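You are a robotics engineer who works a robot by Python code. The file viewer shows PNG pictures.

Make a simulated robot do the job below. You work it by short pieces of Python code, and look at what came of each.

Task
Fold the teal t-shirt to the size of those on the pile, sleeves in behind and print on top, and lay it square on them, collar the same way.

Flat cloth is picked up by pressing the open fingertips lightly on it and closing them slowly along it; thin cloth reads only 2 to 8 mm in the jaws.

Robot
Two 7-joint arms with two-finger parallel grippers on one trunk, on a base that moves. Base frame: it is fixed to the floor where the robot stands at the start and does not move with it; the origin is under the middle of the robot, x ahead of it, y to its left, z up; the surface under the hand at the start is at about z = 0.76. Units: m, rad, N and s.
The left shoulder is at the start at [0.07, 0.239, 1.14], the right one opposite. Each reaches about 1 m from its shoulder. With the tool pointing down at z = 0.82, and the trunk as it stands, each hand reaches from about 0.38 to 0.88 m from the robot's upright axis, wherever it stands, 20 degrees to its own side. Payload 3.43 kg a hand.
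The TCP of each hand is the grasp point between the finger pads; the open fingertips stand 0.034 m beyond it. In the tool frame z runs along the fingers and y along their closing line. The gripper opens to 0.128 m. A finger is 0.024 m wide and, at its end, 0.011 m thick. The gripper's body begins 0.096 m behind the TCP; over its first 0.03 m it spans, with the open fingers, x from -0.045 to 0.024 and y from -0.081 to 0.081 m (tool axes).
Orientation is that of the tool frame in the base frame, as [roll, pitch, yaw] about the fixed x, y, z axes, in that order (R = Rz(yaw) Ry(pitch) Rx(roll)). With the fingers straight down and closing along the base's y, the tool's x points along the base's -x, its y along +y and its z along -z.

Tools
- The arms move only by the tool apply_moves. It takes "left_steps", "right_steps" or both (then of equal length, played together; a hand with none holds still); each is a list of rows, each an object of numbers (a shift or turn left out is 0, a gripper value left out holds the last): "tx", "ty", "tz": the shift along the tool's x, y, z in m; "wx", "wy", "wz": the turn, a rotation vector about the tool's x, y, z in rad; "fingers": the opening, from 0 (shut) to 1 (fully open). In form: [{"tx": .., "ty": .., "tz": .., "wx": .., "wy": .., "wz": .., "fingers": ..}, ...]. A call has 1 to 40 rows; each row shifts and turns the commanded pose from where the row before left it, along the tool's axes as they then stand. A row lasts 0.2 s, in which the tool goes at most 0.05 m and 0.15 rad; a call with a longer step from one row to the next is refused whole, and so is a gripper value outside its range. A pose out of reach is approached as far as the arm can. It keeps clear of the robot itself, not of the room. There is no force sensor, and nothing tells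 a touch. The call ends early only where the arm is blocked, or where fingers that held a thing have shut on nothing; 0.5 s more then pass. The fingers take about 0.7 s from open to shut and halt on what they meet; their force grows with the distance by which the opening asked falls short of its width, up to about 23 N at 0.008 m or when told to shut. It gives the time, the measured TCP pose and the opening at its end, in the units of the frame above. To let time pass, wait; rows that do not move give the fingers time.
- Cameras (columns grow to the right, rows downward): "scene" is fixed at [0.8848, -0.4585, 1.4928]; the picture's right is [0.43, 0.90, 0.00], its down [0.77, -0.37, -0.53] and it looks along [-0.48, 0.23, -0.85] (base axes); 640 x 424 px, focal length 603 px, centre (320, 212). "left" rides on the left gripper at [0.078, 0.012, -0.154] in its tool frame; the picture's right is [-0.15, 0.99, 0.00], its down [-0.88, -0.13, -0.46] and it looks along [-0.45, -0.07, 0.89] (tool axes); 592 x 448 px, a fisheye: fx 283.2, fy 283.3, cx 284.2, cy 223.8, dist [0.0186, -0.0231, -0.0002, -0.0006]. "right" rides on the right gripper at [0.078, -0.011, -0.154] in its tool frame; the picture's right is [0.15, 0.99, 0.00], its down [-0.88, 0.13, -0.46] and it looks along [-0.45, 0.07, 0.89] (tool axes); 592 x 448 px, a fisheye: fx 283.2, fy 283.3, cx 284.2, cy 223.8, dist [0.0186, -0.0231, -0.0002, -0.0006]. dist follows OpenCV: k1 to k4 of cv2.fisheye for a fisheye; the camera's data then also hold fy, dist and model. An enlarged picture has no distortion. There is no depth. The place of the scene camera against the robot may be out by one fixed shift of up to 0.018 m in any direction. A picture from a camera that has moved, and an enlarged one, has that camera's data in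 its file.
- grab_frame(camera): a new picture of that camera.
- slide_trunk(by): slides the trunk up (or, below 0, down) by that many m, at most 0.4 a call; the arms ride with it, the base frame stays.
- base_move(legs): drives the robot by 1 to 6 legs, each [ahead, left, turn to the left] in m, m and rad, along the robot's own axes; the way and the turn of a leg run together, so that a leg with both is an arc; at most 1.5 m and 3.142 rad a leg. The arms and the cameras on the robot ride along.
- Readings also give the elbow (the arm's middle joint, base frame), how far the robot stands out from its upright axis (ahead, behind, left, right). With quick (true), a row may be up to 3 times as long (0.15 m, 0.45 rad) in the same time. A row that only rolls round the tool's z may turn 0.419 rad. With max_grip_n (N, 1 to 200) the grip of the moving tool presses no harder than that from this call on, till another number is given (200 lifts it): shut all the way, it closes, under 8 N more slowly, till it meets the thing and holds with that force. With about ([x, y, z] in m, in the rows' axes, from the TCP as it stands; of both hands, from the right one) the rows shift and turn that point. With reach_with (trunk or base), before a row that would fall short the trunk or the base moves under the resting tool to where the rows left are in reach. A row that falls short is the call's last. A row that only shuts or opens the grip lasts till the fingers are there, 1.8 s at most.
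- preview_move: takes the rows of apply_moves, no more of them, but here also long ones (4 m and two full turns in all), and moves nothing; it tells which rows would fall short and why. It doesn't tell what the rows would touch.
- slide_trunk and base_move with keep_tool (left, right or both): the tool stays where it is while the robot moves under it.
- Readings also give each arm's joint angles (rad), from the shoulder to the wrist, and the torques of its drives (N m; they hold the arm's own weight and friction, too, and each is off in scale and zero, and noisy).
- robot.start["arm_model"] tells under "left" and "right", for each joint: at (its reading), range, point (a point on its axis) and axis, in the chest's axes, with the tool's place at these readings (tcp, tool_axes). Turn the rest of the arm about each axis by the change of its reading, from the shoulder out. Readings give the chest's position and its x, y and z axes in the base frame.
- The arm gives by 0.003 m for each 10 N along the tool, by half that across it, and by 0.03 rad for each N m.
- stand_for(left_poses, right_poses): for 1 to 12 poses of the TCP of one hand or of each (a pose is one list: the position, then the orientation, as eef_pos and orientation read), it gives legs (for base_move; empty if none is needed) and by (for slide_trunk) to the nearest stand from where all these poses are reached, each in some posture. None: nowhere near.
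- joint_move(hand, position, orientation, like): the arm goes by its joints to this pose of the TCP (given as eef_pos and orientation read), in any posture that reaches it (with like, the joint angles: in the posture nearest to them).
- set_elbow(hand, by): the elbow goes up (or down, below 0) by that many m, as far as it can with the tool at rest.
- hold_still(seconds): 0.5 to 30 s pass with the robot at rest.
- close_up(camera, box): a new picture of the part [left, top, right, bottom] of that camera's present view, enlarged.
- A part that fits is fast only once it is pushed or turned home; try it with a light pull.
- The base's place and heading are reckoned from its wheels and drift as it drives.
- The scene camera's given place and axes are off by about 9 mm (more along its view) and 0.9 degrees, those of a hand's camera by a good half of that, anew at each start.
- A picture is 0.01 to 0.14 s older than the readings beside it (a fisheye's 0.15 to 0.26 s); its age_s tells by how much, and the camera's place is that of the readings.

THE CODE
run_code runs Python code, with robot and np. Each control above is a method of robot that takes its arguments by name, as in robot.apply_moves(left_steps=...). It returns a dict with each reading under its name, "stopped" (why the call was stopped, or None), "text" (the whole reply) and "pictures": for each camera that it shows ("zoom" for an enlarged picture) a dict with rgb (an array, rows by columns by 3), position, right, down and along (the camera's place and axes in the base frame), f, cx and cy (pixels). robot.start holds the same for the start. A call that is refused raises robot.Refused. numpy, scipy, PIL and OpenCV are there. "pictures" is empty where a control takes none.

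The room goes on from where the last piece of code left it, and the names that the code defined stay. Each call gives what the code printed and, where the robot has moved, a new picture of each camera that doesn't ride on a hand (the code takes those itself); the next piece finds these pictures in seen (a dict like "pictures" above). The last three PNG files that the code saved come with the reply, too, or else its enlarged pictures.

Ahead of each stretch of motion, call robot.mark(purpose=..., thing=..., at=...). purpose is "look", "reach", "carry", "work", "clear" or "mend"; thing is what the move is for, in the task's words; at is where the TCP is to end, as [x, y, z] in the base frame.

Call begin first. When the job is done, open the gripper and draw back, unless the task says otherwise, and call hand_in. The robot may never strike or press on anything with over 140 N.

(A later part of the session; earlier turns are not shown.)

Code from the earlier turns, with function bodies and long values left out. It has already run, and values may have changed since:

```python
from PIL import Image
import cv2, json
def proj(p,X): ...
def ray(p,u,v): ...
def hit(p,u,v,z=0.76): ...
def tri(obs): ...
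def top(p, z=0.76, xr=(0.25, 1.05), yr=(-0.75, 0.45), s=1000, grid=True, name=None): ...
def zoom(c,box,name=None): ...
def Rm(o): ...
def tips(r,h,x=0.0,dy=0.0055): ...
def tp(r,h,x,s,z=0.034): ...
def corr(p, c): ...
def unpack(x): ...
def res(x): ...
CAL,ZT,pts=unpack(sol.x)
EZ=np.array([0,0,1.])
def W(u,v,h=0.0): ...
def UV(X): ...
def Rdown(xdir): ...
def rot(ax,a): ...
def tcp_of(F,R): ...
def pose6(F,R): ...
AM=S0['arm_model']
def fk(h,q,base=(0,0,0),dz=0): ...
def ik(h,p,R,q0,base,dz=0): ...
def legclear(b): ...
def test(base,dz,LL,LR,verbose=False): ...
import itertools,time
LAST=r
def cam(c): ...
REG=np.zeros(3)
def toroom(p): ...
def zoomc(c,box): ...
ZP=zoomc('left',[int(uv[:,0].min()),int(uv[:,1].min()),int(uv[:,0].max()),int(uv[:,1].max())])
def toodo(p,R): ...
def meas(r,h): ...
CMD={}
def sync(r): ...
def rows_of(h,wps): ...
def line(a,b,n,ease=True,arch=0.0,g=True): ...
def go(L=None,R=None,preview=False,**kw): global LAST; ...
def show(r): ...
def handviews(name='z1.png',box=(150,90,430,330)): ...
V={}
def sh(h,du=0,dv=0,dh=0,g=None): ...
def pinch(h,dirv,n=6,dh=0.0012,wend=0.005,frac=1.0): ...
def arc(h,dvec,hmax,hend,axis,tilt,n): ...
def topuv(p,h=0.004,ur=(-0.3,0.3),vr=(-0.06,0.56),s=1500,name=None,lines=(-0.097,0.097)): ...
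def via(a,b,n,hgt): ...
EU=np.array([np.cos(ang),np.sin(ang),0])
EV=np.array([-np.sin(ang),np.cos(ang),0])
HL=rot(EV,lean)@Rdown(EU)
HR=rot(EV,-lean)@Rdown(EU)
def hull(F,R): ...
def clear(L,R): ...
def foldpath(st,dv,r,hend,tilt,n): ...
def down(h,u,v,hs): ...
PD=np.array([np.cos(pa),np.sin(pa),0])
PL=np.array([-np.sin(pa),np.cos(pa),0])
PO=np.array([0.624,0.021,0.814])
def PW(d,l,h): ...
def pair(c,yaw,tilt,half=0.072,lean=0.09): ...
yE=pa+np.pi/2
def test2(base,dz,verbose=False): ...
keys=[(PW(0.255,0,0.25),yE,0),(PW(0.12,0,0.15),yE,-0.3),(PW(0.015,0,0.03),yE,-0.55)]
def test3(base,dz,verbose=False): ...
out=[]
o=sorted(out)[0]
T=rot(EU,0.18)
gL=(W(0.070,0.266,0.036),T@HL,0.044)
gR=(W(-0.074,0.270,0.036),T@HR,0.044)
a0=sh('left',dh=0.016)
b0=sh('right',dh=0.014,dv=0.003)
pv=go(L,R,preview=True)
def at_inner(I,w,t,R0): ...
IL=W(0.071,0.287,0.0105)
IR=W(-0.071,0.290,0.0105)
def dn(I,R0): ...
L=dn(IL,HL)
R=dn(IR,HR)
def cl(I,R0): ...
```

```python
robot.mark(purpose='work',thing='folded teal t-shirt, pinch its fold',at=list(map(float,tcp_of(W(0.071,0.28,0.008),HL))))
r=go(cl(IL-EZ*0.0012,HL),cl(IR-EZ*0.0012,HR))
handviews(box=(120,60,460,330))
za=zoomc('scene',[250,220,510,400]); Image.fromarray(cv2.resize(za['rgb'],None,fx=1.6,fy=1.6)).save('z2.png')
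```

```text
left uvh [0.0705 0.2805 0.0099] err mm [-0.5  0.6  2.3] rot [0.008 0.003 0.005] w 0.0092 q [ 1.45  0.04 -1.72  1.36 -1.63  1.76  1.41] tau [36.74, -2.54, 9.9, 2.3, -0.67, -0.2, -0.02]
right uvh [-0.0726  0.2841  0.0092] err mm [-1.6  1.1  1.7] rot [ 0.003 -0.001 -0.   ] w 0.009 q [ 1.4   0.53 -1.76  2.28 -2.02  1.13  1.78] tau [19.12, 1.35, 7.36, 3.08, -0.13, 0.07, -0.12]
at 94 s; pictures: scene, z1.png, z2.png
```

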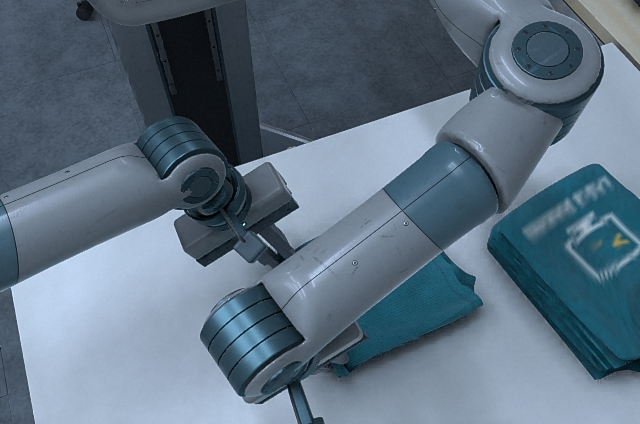

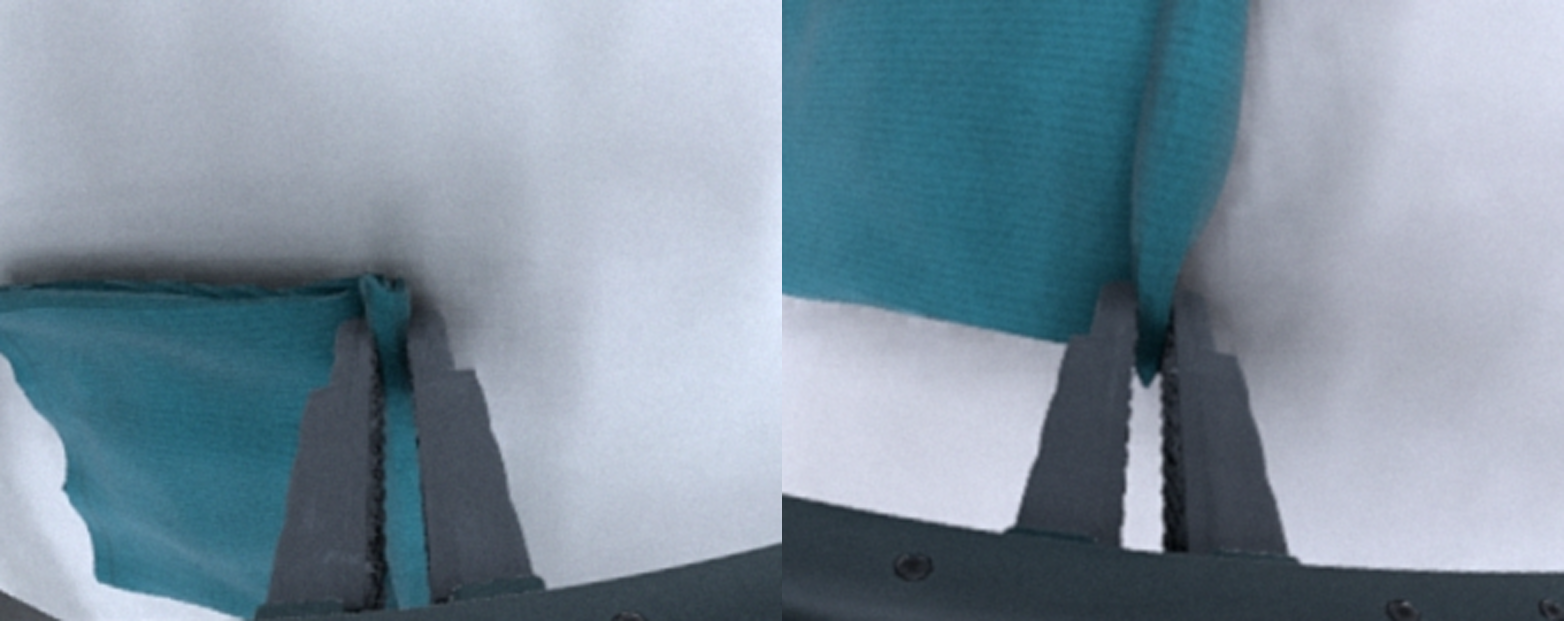

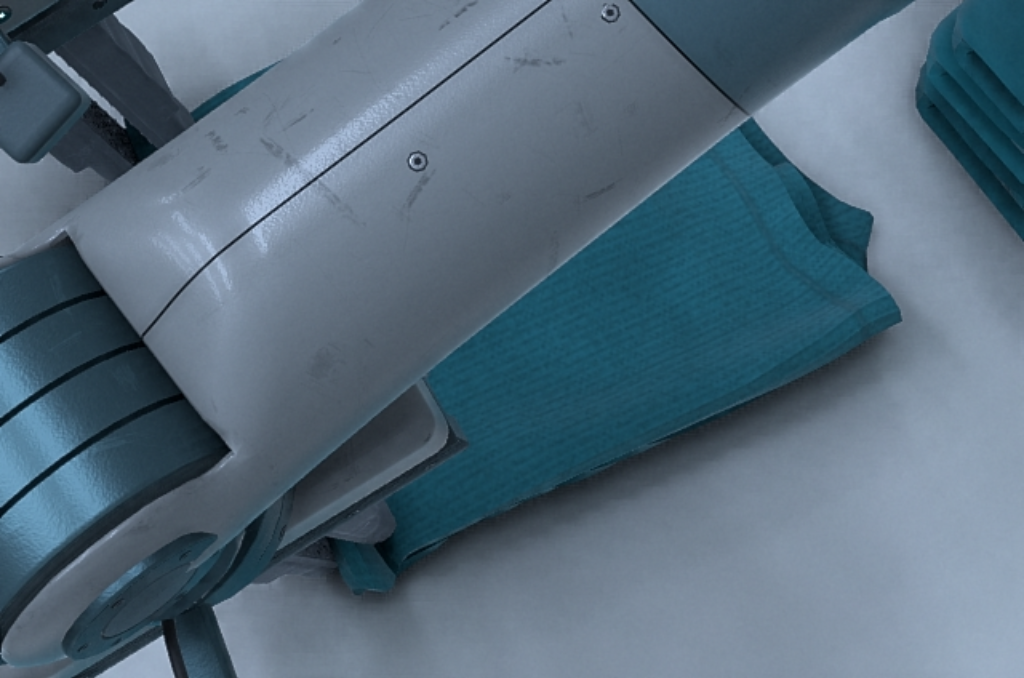

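```python
n=18; L=[];R=[]
for i in range(1,n+1):
    t=i/n; s=0.4*t+0.6*(3*t*t-2*t**3)
    h=0.008+(0.325-0.008)*s; dv=0.15*np.interp(h,[0.008,0.05,0.1,0.15,0.2,0.25,0.33],[0,0.15,0.38,0.65,0.88,1,1]); tl=0.35*max(0,1-h/0.2)
    L.append((W(0.071,0.280+dv,h),rot(EU,tl)@HL,None)); R.append((W(-0.072,0.283+dv,h),rot(EU,tl)@HR,None))
pv=go(L,R,preview=True)
robot.mark(purpose='carry',thing='folded teal t-shirt, to the pile',at=list(map(float,tcp_of(*L[-1][:2]))))
if 'every row' in pv['text']:
    r=go(L,R)
    handviews(box=(60,0,540,330))
    za=zoomc('scene',[300,100,600,330]); Image.fromarray(cv2.resize(za['rgb'],None,fx=1.6,fy=1.6)).save('z2.png')
```

```text
every row is in reach
left uvh [0.07   0.4305 0.3258] err mm [-1.   0.5  0.8] rot [ 0.     0.001 -0.002] w 0.0085 q [ 1.96  0.55 -1.56  1.66 -1.14  1.78  1.21] tau [35.12, -3.73, 10.66, 0.38, -0.42, -0.21, -0.03]
right uvh [-0.074   0.4348  0.3246] err mm [-2.   1.8 -0.4] rot [-0.    -0.003 -0.   ] w 0.0083 q [ 1.98 -0.05 -1.38  1.74 -1.24  1.67  1.79] tau [21.46, 5.89, 9.71, -1.7, -0.3, -0.03, -0.13]
at 100 s; pictures: scene, z2.png
```

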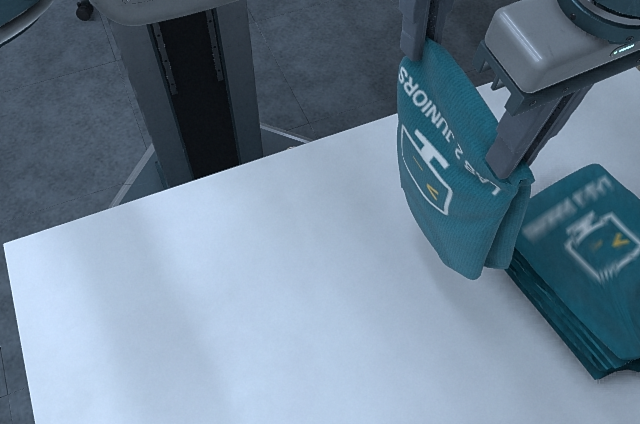

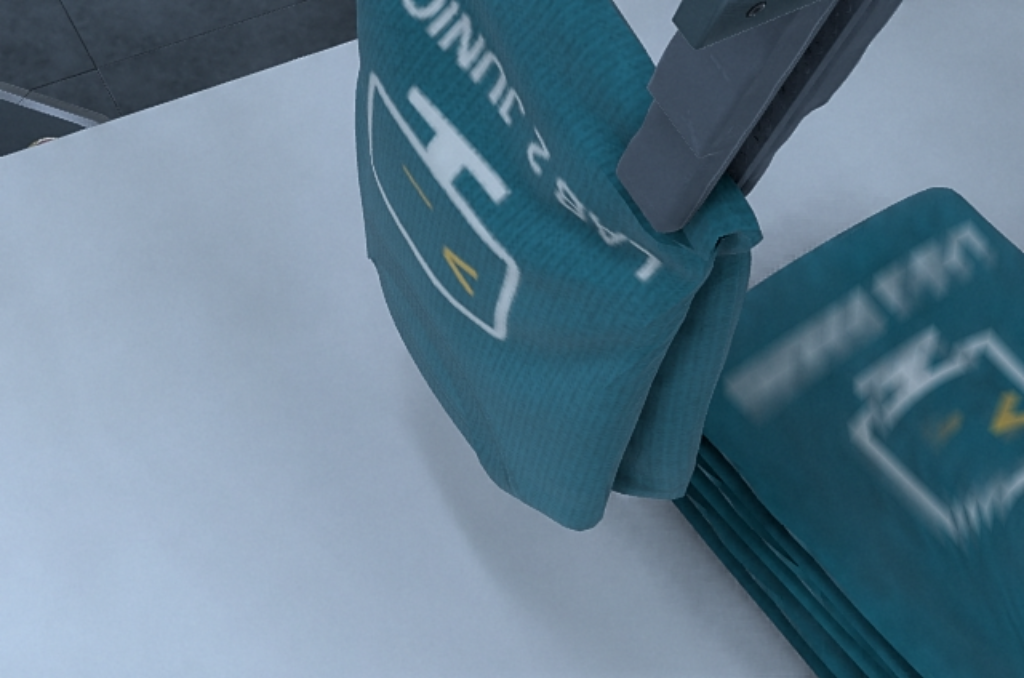

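```python
zl=zoomc('left',[190,130,400,340]); zr=zoomc('right',[190,40,400,250])
Image.fromarray(np.hstack([zl['rgb'],zr['rgb']])).save('z1.png')
Image.fromarray(cv2.resize(np.hstack([V['left']['rgb'],V['right']['rgb']]),None,fx=1.5,fy=1.5,interpolation=cv2.INTER_CUBIC)).save('z2.png')
for n_,(u,v) in dict(sh=(585,528),hem=(682,497),col=(490,480),shN=(370,260)).items():
    print(n_,[UV(hit(za,u/1.6,v/1.6,ZT+h)) for h in (0.08,0.10,0.12)])
```

```text
sh [array([0.0775, 0.4588, 0.08  ]), array([0.0832, 0.4495, 0.1   ]), array([0.0889, 0.4401, 0.12  ])]
hem [array([0.0833, 0.5022, 0.08  ]), array([0.0889, 0.4915, 0.1   ]), array([0.0944, 0.4808, 0.12  ])]
col [array([0.0424, 0.436 , 0.08  ]), array([0.0492, 0.4273, 0.1   ]), array([0.0559, 0.4186, 0.12  ])]
shN [array([-0.0722,  0.4464,  0.08  ]), array([-0.0619,  0.4374,  0.1   ]), array([-0.0516,  0.4284,  0.12  ])]
at 100 s; pictures: z1.png, z2.png
```

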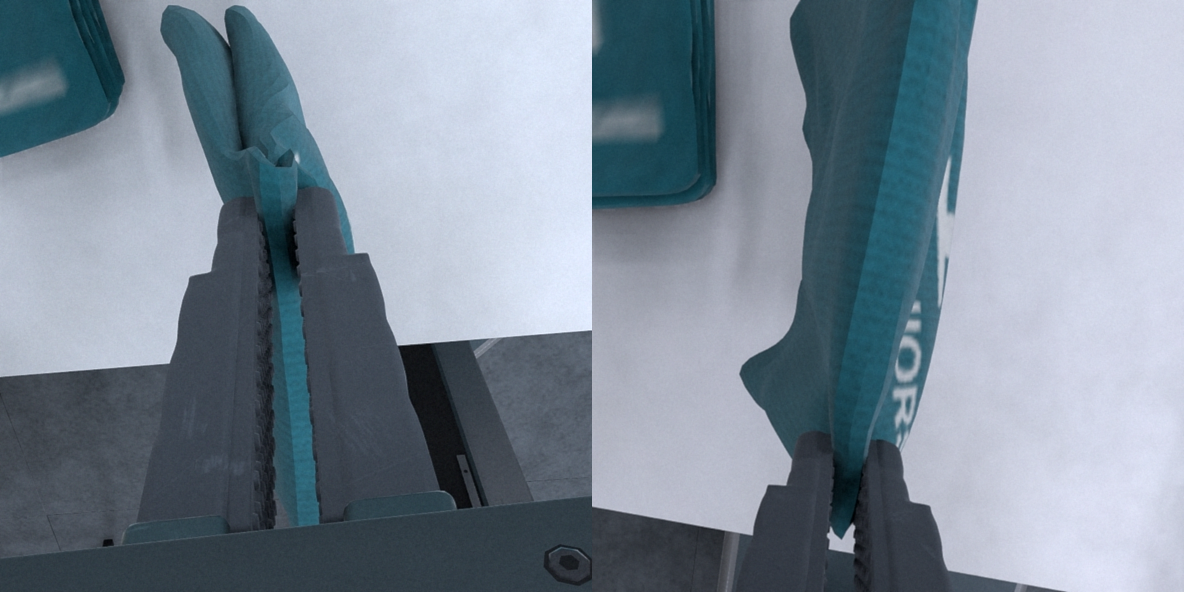

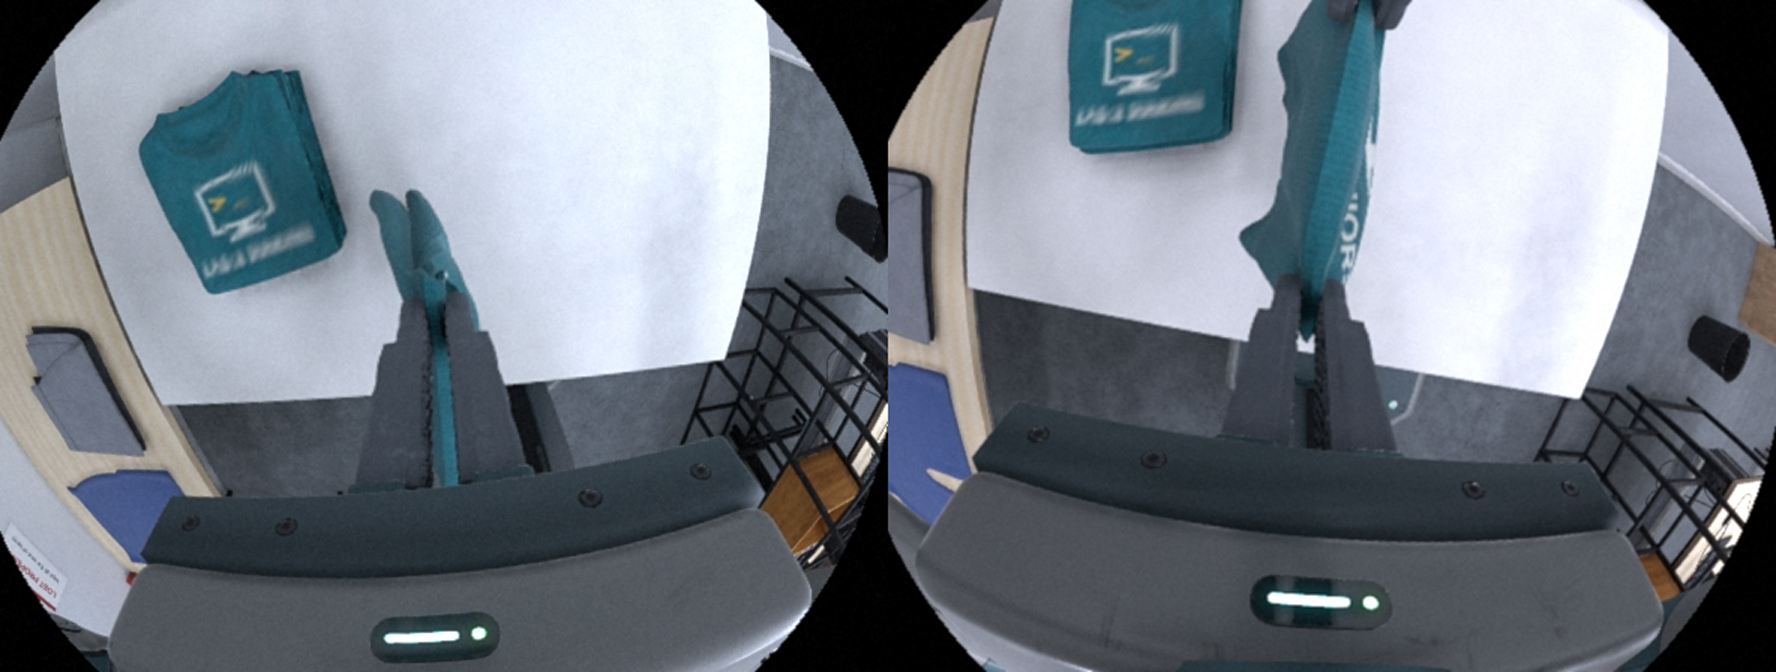

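```python
for n_,o in dict(sh=[(za,585/1.6,528/1.6),(zl,238,7)],hem=[(za,682/1.6,497/1.6),(zl,172,7)]).items():
    X,e=tri(o); print(n_,UV(X),e)
print('near hem corner',[UV(hit(zr,741-592,375,ZT+h)) for h in (0.09,0.10)])
def topP(p,h=0.0,dr=(-0.05,0.30),lr=(-0.15,0.15),s=2000,name=None):
    ds=np.arange(dr[1],dr[0],-1/s); ls=np.arange(lr[1],lr[0],-1/s)
    X=PW(0,0,h)+ds[:,None,None]*PD+ls[None,:,None]*PL
    uv=proj(p,X).astype(np.float32)
    im=cv2.remap(np.ascontiguousarray(p['rgb']),uv[...,0],uv[...,1],cv2.INTER_CUBIC); o=im.copy()
    for x in np.arange(np.ceil(dr[0]*20)/20,dr[1],0.05):
        r_=int(round((dr[1]-x)*s)); cv2.line(o,(0,r_),(im.shape[1],r_),(255,255,0),1)
        for q in (im,o): cv2.putText(q,f'{x:.2f}',(2,r_-2),0,0.45,(255,0,0),1)
    for y in np.arange(np.ceil(lr[0]*20)/20,lr[1],0.05):
        c=int(round((lr[1]-y)*s)); cv2.line(o,(c,0),(c,im.shape[0]),(255,255,0),1)
        for q in (im,o): cv2.putText(q,f'{y:.2f}',(c+2,12),0,0.45,(255,0,0),1)
    im=cv2.addWeighted(im,0.75,o,0.25,0)
    if name: Image.fromarray(im).save(name)
    return im
zpl=zoomc('left',[80,35,245,200]); zpr=zoomc('right',[105,0,245,140])
Image.fromarray(np.hstack([topP(p,-0.002,s=1700) for p in (ZP,zpl,zpr)])).save('z1.png')
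```

```text
sh [0.085  0.4461 0.1072] [array([-0.3, -0.3]), array([-0.1, -0.5])]
hem [0.0945 0.4786 0.124 ] [array([-1.1, -1.3]), array([-0.7, -1.9])]
near hem corner [array([-0.089 ,  0.4975,  0.09  ]), array([-0.0872,  0.4962,  0.1   ])]
at 100 s; pictures: z1.png
```

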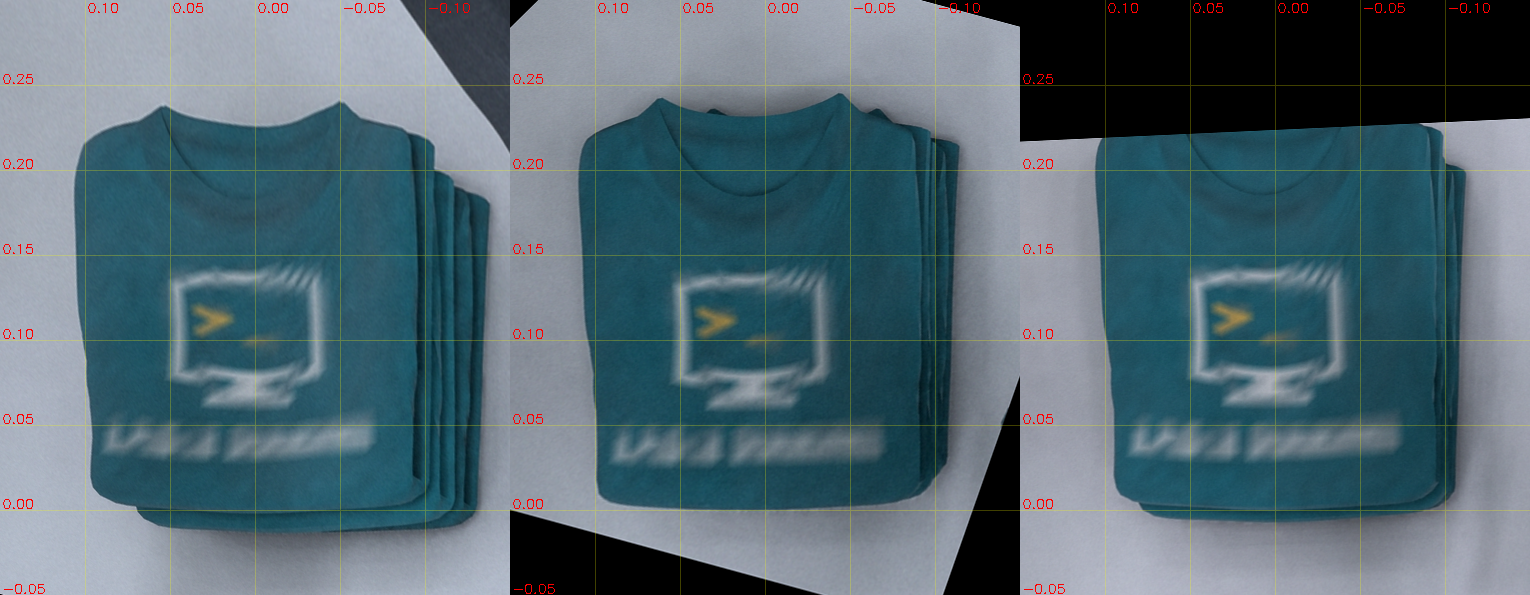

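```python
keys=[(PW(0.305,0.002,0.265),yE,-0.35),(PW(0.285,0.002,0.205),yE,-0.35),(PW(0.15,0.002,0.155),yE,-0.42),(PW(0.008,0.002,0.03),yE,-0.55)]
out=[]
for bx,by,hd,dz in itertools.product((0.11,0.14,0.17),(-0.26,-0.21,-0.16),(0.2,0.3,0.4),(0,0.06)):
    b=np.array([bx,by,hd]); w,m=test3(b,dz); out.append((w,-m,bx,by,hd,dz))
for o in sorted(out)[:10]: print(o)
o=sorted(out)[0]; test3(np.array(o[2:5]),o[5],True); print(LAST['chest position'],LAST['stands out'])
```

```text
(0.0, -0.23, 0.14, -0.26, 0.4, 0.06)
(0.0, -0.21, 0.11, -0.26, 0.3, 0.06)
(0.0, -0.21, 0.17, -0.26, 0.4, 0.06)
(0.0, -0.19, 0.14, -0.26, 0.3, 0)
(0.0, -0.18, 0.14, -0.26, 0.3, 0.06)
(0.0, -0.17, 0.17, -0.26, 0.4, 0)
(0.0, -0.15, 0.17, -0.26, 0.3, 0.06)
(0.0, -0.13, 0.14, -0.26, 0.2, 0.06)
(0.0, -0.11, 0.14, -0.21, 0.4, 0.06)
(0.0, -0.1, 0.14, -0.21, 0.4, 0)
left [ 1.72  0.11 -1.47  0.66 -1.58  1.4   1.84] 0.0 [0.49 0.17 1.27]
left [ 1.64  0.21 -1.5   0.91 -1.62  1.33  1.97] 0.0 [0.47 0.21 1.23]
left [ 1.56  0.56 -1.52  1.68 -1.83  1.27  2.42] 0.0 [0.38 0.32 1.2 ]
left [ 1.25  0.81 -1.57  2.21 -2.36  1.22  2.77] 0.0 [0.28 0.37 1.1 ]
right [ 1.85  0.22 -1.76  1.04 -1.54  1.35 -0.48] 0.0 [ 0.7  -0.35  1.31]
right [ 1.79  0.26 -1.8   1.19 -1.6   1.28 -0.35] 0.0 [ 0.7  -0.37  1.29]
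right [ 1.79  0.34 -1.83  1.76 -1.84  1.32  0.18] 0.0 [ 0.71 -0.4   1.28]
right [ 1.56  0.19 -1.95  2.12 -2.26  1.55  0.73] 0.0 [ 0.71 -0.33  1.19]
[0.1246, -0.3018, 1.1396] [0.69, 0.3, 0.51, 0.3]
at 100 s; pictures: none, as the robot has not moved
```

```python
robot.mark(purpose='carry',thing='folded teal t-shirt, to the pile',at=list(map(float,tcp_of(PW(0.305,0.074,0.265),np.diag([1.,-1,-1])))))
loc={h:CMD[h] for h in CMD}; b0=np.array(LAST['robot x, y, heading'])
r=robot.base_move(legs=[[0.022,0.036,0.378]]); LAST=r; print(r['text'])
b1=np.array(r['robot x, y, heading']); B=rot(EZ,b1[2]-b0[2])
for h in CMD:
    F,R_,g=loc[h]; CMD[h]=(B@(F-np.r_[b0[:2],0])+np.r_[b1[:2],0],B@R_,g)
show(r)
handviews(box=(40,0,550,330))
Image.fromarray(np.hstack([topP(V[c],-0.002,s=1700) for c in ('left','right')])).save('z2.png')
```

```text
time: 101.8
left_eef_pos: [0.6328, 0.0586, 1.1185]
left_orientation: [3.14, 0.091, 0.368]
left_grip_width: 0.0083
left_joint angles: [1.957, 0.555, -1.555, 1.66, -1.138, 1.785, 1.208]
left_joint torques: [35.48, -4.56, 10.97, 0.49, -0.36, -0.22, -0.01]
left_elbow: [0.402, 0.283, 1.284]
right_eef_pos: [0.4913, 0.0073, 1.1173]
right_orientation: [3.14, -0.091, 0.372]
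right_grip_width: 0.008
right_joint angles: [1.977, -0.052, -1.384, 1.744, -1.234, 1.672, 1.791]
right_joint torques: [21.69, 5.64, 10.22, -1.68, -0.23, -0.08, -0.05]
right_elbow: [0.63, -0.297, 1.314]
trunk travel left (down, up): [-0.62, 0.32]
robot x, y, heading: [0.1355, -0.2649, 0.315]
stands out: [0.69, 0.3, 0.51, 0.3]
chest position: [0.1407, -0.2612, 1.1396]
chest axes: [[0.9498, 0.3128, -0.0044], [-0.3128, 0.9498, -0.0019], [0.0036, 0.0032, 1.0]]
left uvh [0.0058 0.6681 0.3255] err mm [-2.3  1.9  0.5] rot [-0.002  0.    -0.   ] w 0.0083 q [ 1.96  0.56 -1.56  1.66 -1.14  1.78  1.21] tau [35.48, -4.56, 10.97, 0.49, -0.36, -0.22, -0.01]
right uvh [-0.1302  0.6197  0.3243] err mm [-3.5  1.5 -0.7] rot [-0.001 -0.002  0.004] w 0.008 q [ 1.98 -0.05 -1.38  1.74 -1.23  1.67  1.79] tau [21.69, 5.64, 10.22, -1.68, -0.23, -0.08, -0.05]
at 102 s; pictures: scene, z2.png
```

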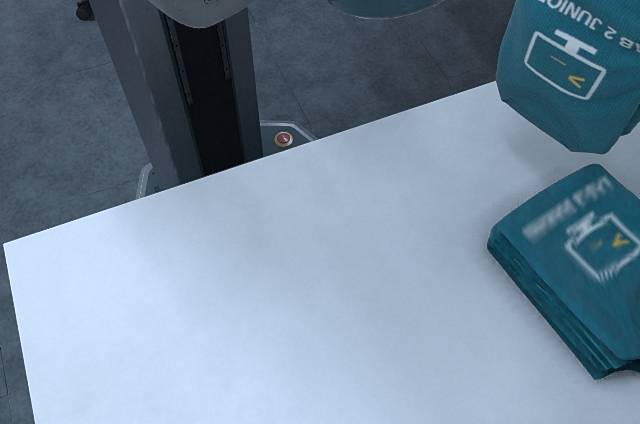

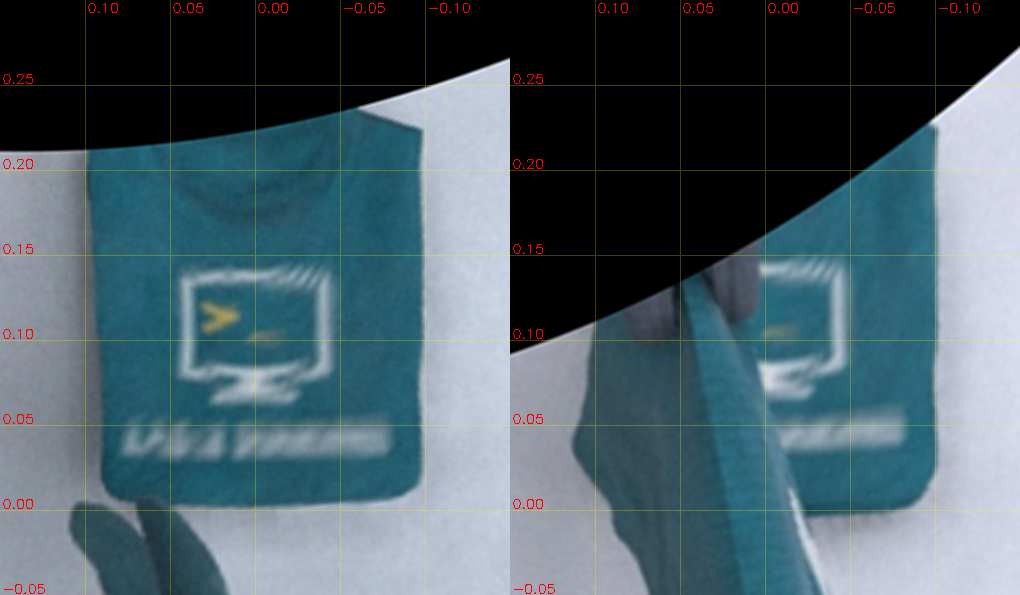

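```python
dsh=-0.002*PD+0.0065*PL; REG[:2]=dsh[:2]
for h in CMD: CMD[h]=(CMD[h][0]+dsh,CMD[h][1],CMD[h][2])
c0=(CMD['left'][0]+CMD['right'][0])/2; xx=CMD['left'][0]-CMD['right'][0]; y0=np.arctan2(CMD['left'][1][1,0],CMD['left'][1][0,0]); print(c0,np.linalg.norm(xx),y0,np.arctan2(xx[1],xx[0]))
HALF=0.0715
cE=PW(0.305,0.001,0.268); n=18; L=[];R=[]
st=pair(c0,y0,0,HALF); eL=CMD['left'][0]-st[0][0]; eR=CMD['right'][0]-st[1][0]
for i in range(1,n+1):
    t=i/n; s=0.2*t+0.8*(3*t*t-2*t**3)
    a,b=pair(c0+(cE-c0)*s+EZ*0.008*np.sin(np.pi*s),y0+(yE-y0)*s,-0.35*s**1.5,HALF)
    L.append((a[0]+eL*(1-s),a[1],None)); R.append((b[0]+eR*(1-s),b[1],None))
from scipy.interpolate import PchipInterpolator
K=np.array([[0.305,0.268,-0.35],[0.298,0.235,-0.35],[0.283,0.207,-0.35],[0.25,0.188,-0.36],[0.20,0.176,-0.39],[0.15,0.152,-0.43],[0.10,0.113,-0.48],[0.055,0.07,-0.52],[0.025,0.042,-0.55]])
al=np.r_[0,np.cumsum(np.linalg.norm(np.diff(K[:,:2],axis=0),axis=1))]; sp=PchipInterpolator(al/al[-1],K)
DL=[];DR=[]; m=22
for i in range(1,m+1):
    t=i/m; d,H,tl=sp(0.6*t+0.4*(3*t*t-2*t**3)); a,b=pair(PW(d,0.001,H),yE,tl,HALF); DL.append(a); DR.append(b)
print(min(clear(L+DL,R+DR)))
pv=go(L+DL,R+DR,preview=True)
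if 'every row' in pv['text']:
    r=go(L,R)
    handviews(box=(40,0,550,330))
    Image.fromarray(np.hstack([topP(V[c],-0.002,dr=(-0.05,0.36),s=1700) for c in ('left','right')])).save('z2.png')
```

```text
[0.56222891 0.03745883 1.08413708] 0.14303146506975303 0.36823598775598304 0.3472600437219608
0.015
every row is in reach
left uvh [0.292  0.7394 0.3236] err mm [-2.7  1.7  0.8] rot [-0.001  0.001 -0.004] w 0.0076 q [ 1.88  0.24 -1.66  0.78 -1.38  1.41  1.9 ] tau [44.14, -2.95, 9.04, 0.97, -0.28, -0.33, -0.07]
right uvh [0.3074 0.5986 0.3236] err mm [-3.3  3.   0.7] rot [ 0.003 -0.001  0.002] w 0.0078 q [ 1.85  0.06 -1.53  0.84 -1.65  1.52 -0.6 ] tau [31.16, 1.58, 7.88, 0.09, -0.7, -0.41, -0.17]
at 109 s; pictures: scene, z2.png
```

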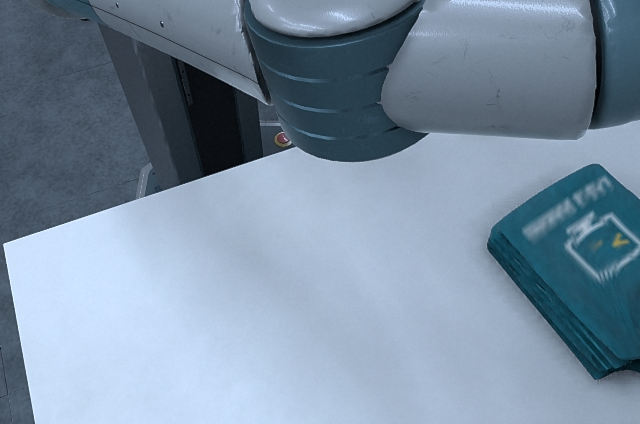

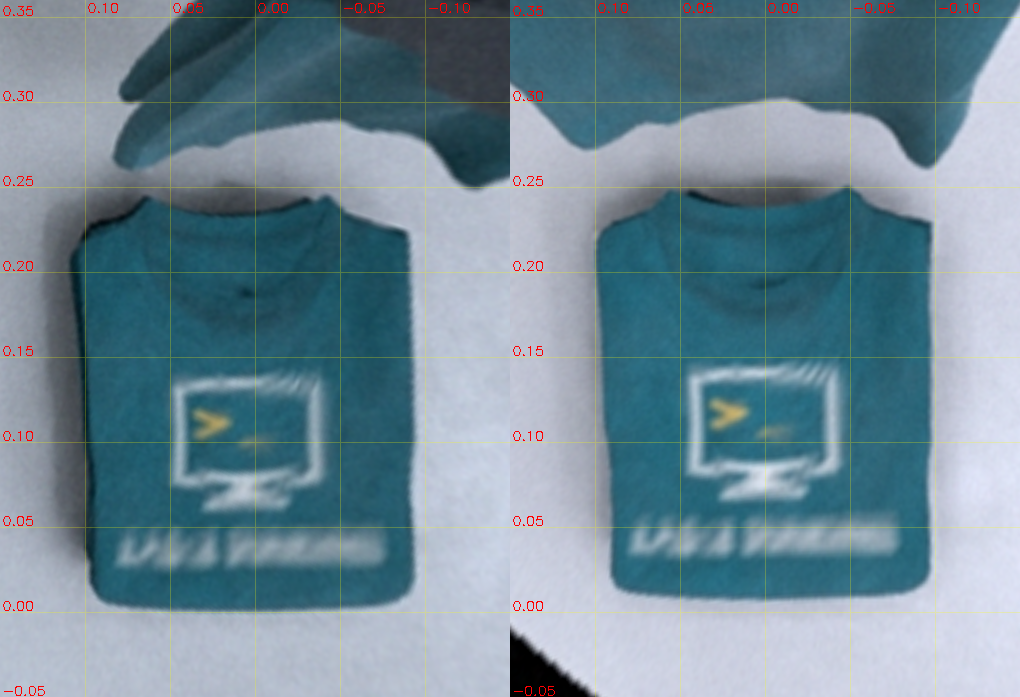

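```python
robot.mark(purpose='carry',thing='folded teal t-shirt, lay it on the pile',at=list(map(float,tcp_of(*DL[-1][:2]))))
r=go(DL[:13],DR[:13])
print([(round(float((a[0]-PO)@PD),3),round(float(a[0][2]-PO[2]),3)) for a in DL])
handviews(box=(40,0,550,330))
za=zoomc('scene',[440,190,640,424]); Image.fromarray(cv2.resize(za['rgb'],None,fx=1.6,fy=1.6)).save('z2.png')
handviews('z3.png',box=(60,40,530,330))
```

```text
left uvh [0.1229 0.7198 0.1969] err mm [-2.3  1.1  0.5] rot [-0.003  0.003  0.002] w 0.0076 q [ 1.86  0.7  -1.81  1.85 -1.69  1.13  2.55] tau [34.88, -4.41, 11.85, 1.12, -0.78, -0.44, 0.02]
right uvh [0.1375 0.5788 0.197 ] err mm [-3.6  2.2  0.7] rot [-0.003  0.003 -0.   ] w 0.0078 q [ 1.74  0.25 -1.63  1.75 -1.86  1.5   0.13] tau [26.98, 1.12, 10.33, 0.3, -0.89, -0.03, -0.17]
[(0.304, 0.257), (0.301, 0.244), (0.296, 0.23), (0.289, 0.216), (0.279, 0.203), (0.264, 0.194), (0.246, 0.187), (0.227, 0.182), (0.207, 0.178), (0.188, 0.172), (0.169, 0.163), (0.151, 0.153), (0.134, 0.141), (0.119, 0.129), (0.104, 0.116), (0.09, 0.104), (0.077, 0.091), (0.065, 0.079), (0.053, 0.068), (0.043, 0.058), (0.033, 0.05), (0.025, 0.042)]
at 115 s; pictures: scene, z2.png
```

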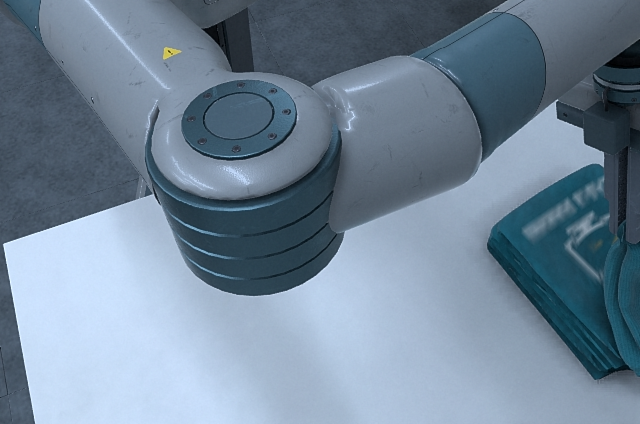

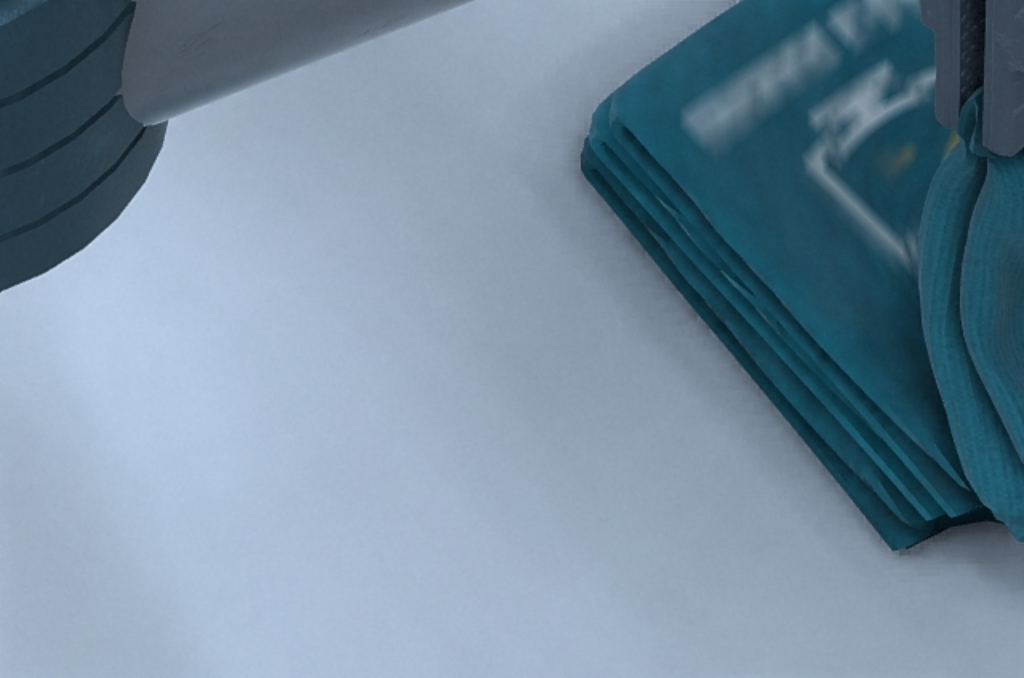

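View /workdir/runs/start0/z3.png

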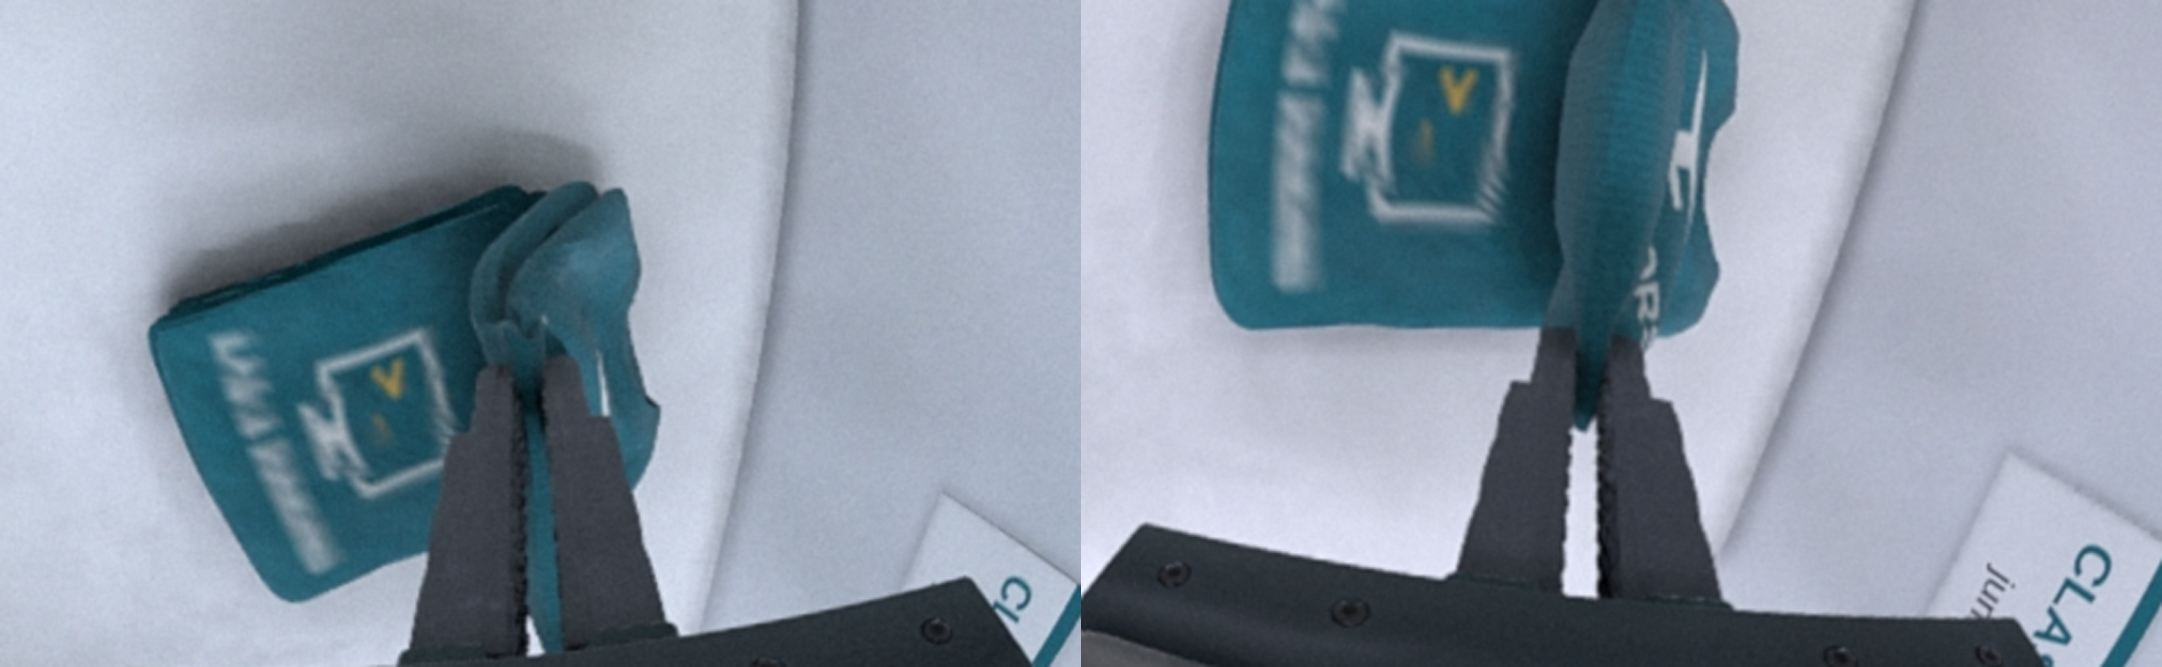

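```python
r=go(DL[13:],DR[13:])
handviews('a1.png',box=(140,40,590,330))
Image.fromarray(np.hstack([topP(V[c],0.012,dr=(-0.05,0.32),s=1700) for c in ('left','right')])).save('a2.png')
za=zoomc('scene',[440,150,640,400]); Image.fromarray(cv2.resize(za['rgb'],None,fx=1.6,fy=1.6)).save('a3.png')
```

```text
left uvh [0.0137 0.7079 0.0977] err mm [-2.7  1.4  0.8] rot [-0.003  0.005 -0.004] w 0.0076 q [ 1.68  0.88 -1.87  2.28 -2.19  1.11  2.92] tau [29.69, -2.73, 10.57, 2.48, -0.87, -0.22, -0.02]
right uvh [0.0293 0.5668 0.097 ] err mm [-3.1  2.4  0.1] rot [-0.002  0.002  0.002] w 0.0078 q [ 1.62  0.16 -1.78  2.08 -2.14  1.6   0.57] tau [24.54, 0.08, 9.9, 1.38, -0.81, 0.25, -0.22]
at 120 s; pictures: scene, a2.png, a3.png
```

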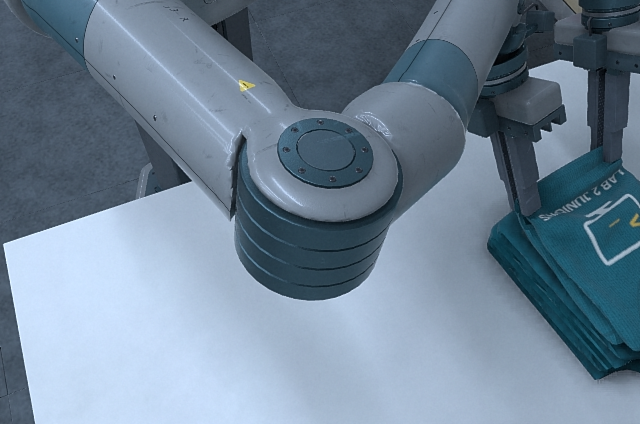

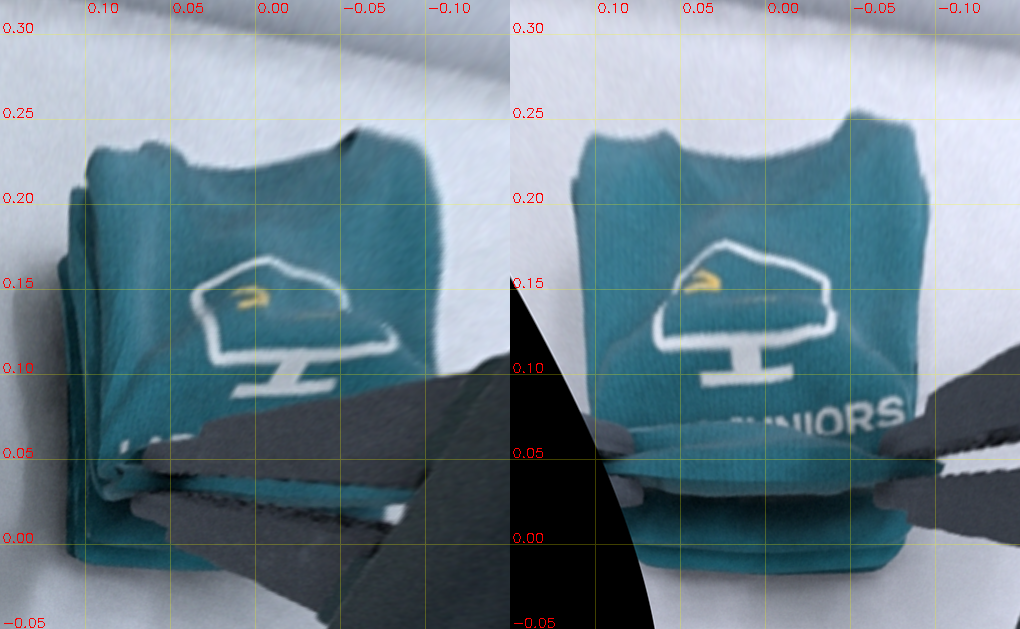

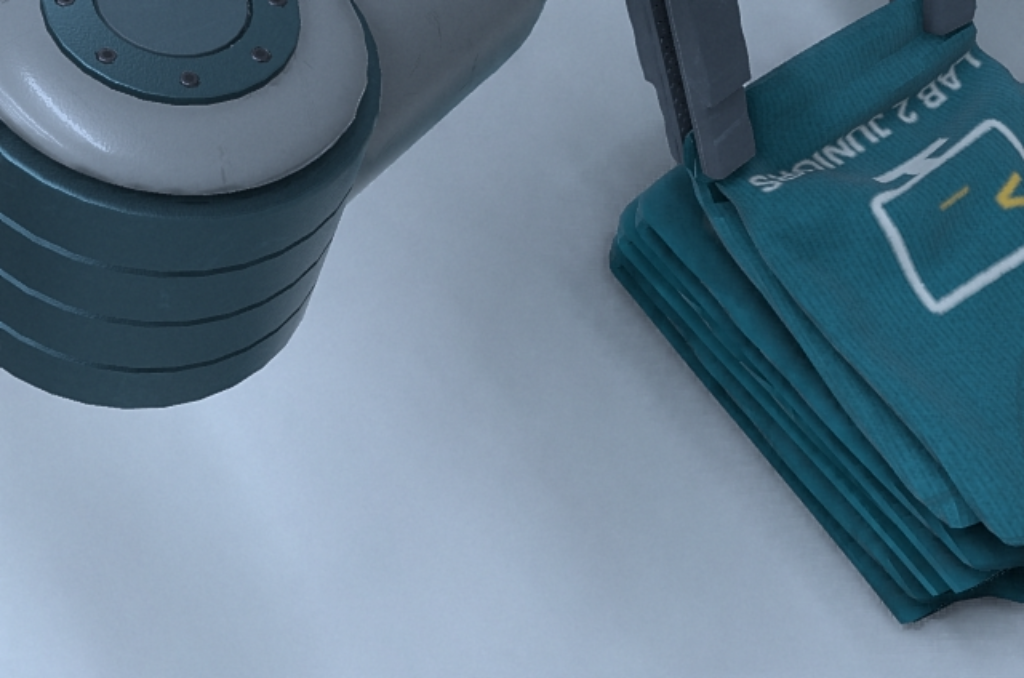

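```python
eL_,eR_=pair(PW(0.013,-0.001,0.023),yE,-0.55,HALF)
eL_=(eL_[0]+0.002*PD,eL_[1],0.0); eR_=(eR_[0]-0.002*PD,eR_[1],0.0)
oL=(eL_[0]-0.011*PD-0.001*EZ,eL_[1],0.03); oR=(eR_[0]-0.011*PD-0.001*EZ,eR_[1],0.03)
L=line(CMD['left'],eL_,4,g=False); R=line(CMD['right'],eR_,4,g=False)
L2=[(F,R_,g) for (F,R_,_),g in zip(line(eL_,oL,3),(0.016,0.024,0.03))]; R2=[(F,R_,g) for (F,R_,_),g in zip(line(eR_,oR,3),(0.016,0.024,0.03))]
pv=go(L+L2,R+R2,preview=True)
if 'every row' in pv['text']:
    r=go(L,R)
    robot.mark(purpose='clear',thing='folded teal t-shirt, let go',at=list(map(float,tcp_of(*oL[:2]))))
    r=go(L2,R2)
    handviews('a1.png',box=(140,40,590,330))
    Image.fromarray(np.hstack([topP(V[c],0.012,dr=(-0.05,0.32),s=1700) for c in ('left','right')])).save('a2.png')
    za=zoomc('scene',[440,150,640,400]); Image.fromarray(cv2.resize(za['rgb'],None,fx=1.6,fy=1.6)).save('a3.png')
```

```text
every row is in reach
left uvh [0.0045 0.7048 0.0797] err mm [-2.3  1.4  1.9] rot [-0.001  0.004 -0.004] w 0.0078 q [ 1.53  0.9  -1.74  2.3  -2.25  1.18  2.89] tau [27.5, -1.3, 10.05, 3.49, -0.66, -0.1, -0.07]
right uvh [0.0169 0.5624 0.0777] err mm [-1.8  1.5 -0.2] rot [-0.002 -0.     0.003] w 0.0078 q [ 1.59  0.15 -1.81  2.11 -2.18  1.61  0.62] tau [22.35, 0.16, 9.32, 2.4, -0.7, 0.22, -0.03]
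left uvh [-0.0061  0.7035  0.0782] err mm [-2.   1.3  1.4] rot [-0.003  0.004  0.001] w 0.0299 q [ 1.52  0.91 -1.74  2.34 -2.26  1.2   2.92] tau [28.0, -2.43, 10.41, 2.86, -0.83, -0.26, -0.06]
right uvh [0.0057 0.5616 0.0763] err mm [-2.1  2.  -0.6] rot [-0.002 -0.     0.002] w 0.0299 q [ 1.59  0.13 -1.81  2.13 -2.18  1.63  0.64] tau [22.72, 0.34, 9.58, 1.27, -0.85, 0.18, -0.09]
at 123 s; pictures: scene, a2.png, a3.png
```

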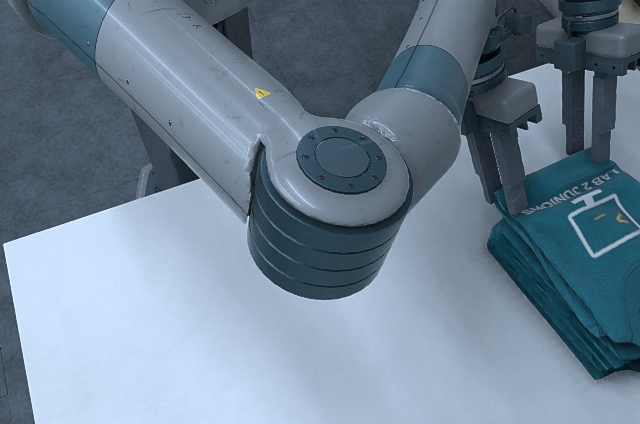

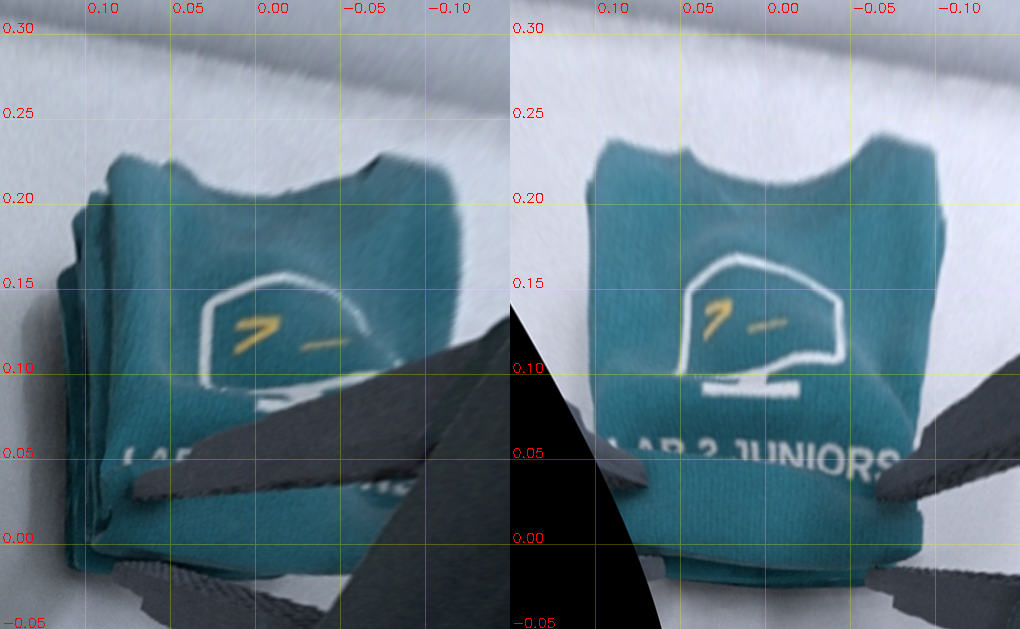

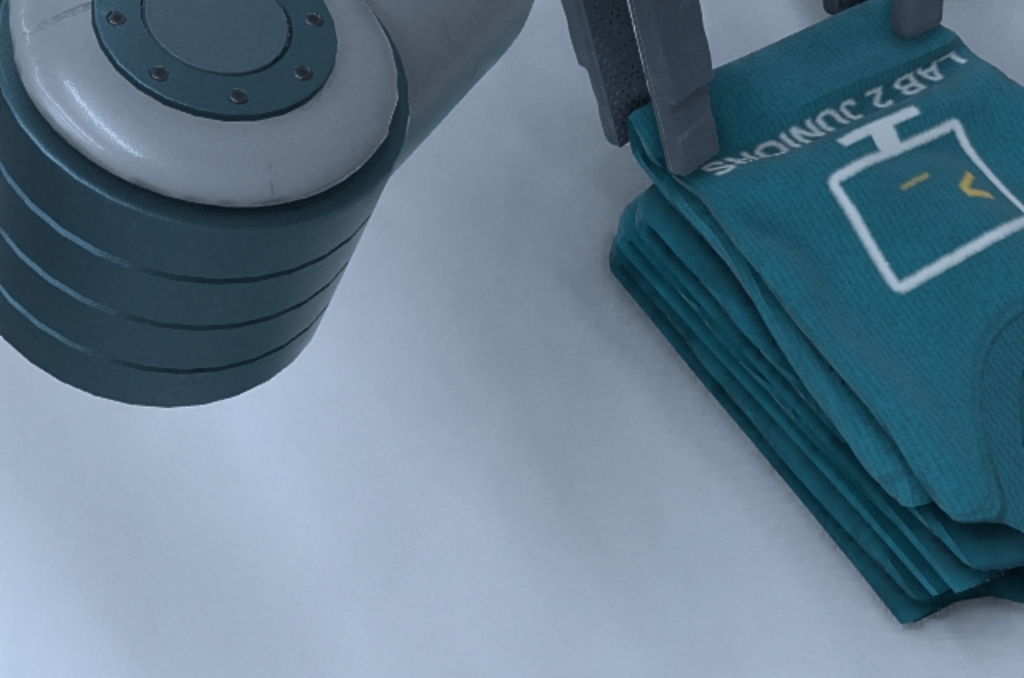

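```python
def wid(st):
    F,R_,g=st; e=np.cos(0.55)*PD+np.sin(0.55)*EZ
    return (F-0.0085*e-0.004*R_[:,2],R_,0.05)
aL,aR=wid(CMD['left']),wid(CMD['right'])
fL,fR=pair(PW(-0.02,0.005,0.19),yE,-0.2,0.10)
fL=(fL[0],rot(EZ,-0.25)@fL[1],0.08); fR=(fR[0],fR[1],0.08)
L=line(CMD['left'],aL,2)+line(aL,fL,9); R=line(CMD['right'],aR,2)+line(aR,fR,9)
print(min(clear(L,R)))
pv=go(L,R,preview=True)
robot.mark(purpose='clear',thing='folded teal t-shirt, draw back',at=list(map(float,tcp_of(*fL[:2]))))
if 'every row' in pv['text']:
    r=go(L,R)
    ZZ={}
    for c in ('left','right'):
        V[c]=cam(c); uv=proj(V[c],[PW(d,l,0) for d in (-0.03,0.28) for l in (-0.13,0.13)])
        ZZ[c]=zoomc(c,[int(max(uv[:,0].min(),0)),int(max(uv[:,1].min(),0)),int(min(uv[:,0].max(),592)),int(min(uv[:,1].max(),448))])
    Image.fromarray(np.hstack([ZZ[c]['rgb'] for c in ZZ])).save('a1.png')
    Image.fromarray(np.hstack([topP(ZZ[c],0.015,dr=(-0.05,0.32),s=1700) for c in ('left','right')])).save('a2.png')
    za=zoomc('scene',[440,130,640,400]); Image.fromarray(cv2.resize(za['rgb'],None,fx=1.8,fy=1.8)).save('a3.png')
```

```text
0.017
every row is in reach
left uvh [-0.0337  0.7353  0.2461] err mm [-1.9  1.5  1.2] rot [-0.004  0.003 -0.003] w 0.0807 q [ 1.86  0.91 -1.57  2.04 -1.36  1.48  2.26] tau [29.53, -5.28, 11.32, 1.04, -0.46, -0.27, 0.0]
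right uvh [-0.012   0.5365  0.2451] err mm [-2.4  1.5  0.3] rot [-0.004  0.002  0.005] w 0.0807 q [ 1.79  0.27 -1.44  2.   -1.52  1.64  0.35] tau [23.51, 1.73, 10.34, -0.44, -0.71, -0.17, -0.03]
at 126 s; pictures: scene, a1.png, a2.png, a3.png
```

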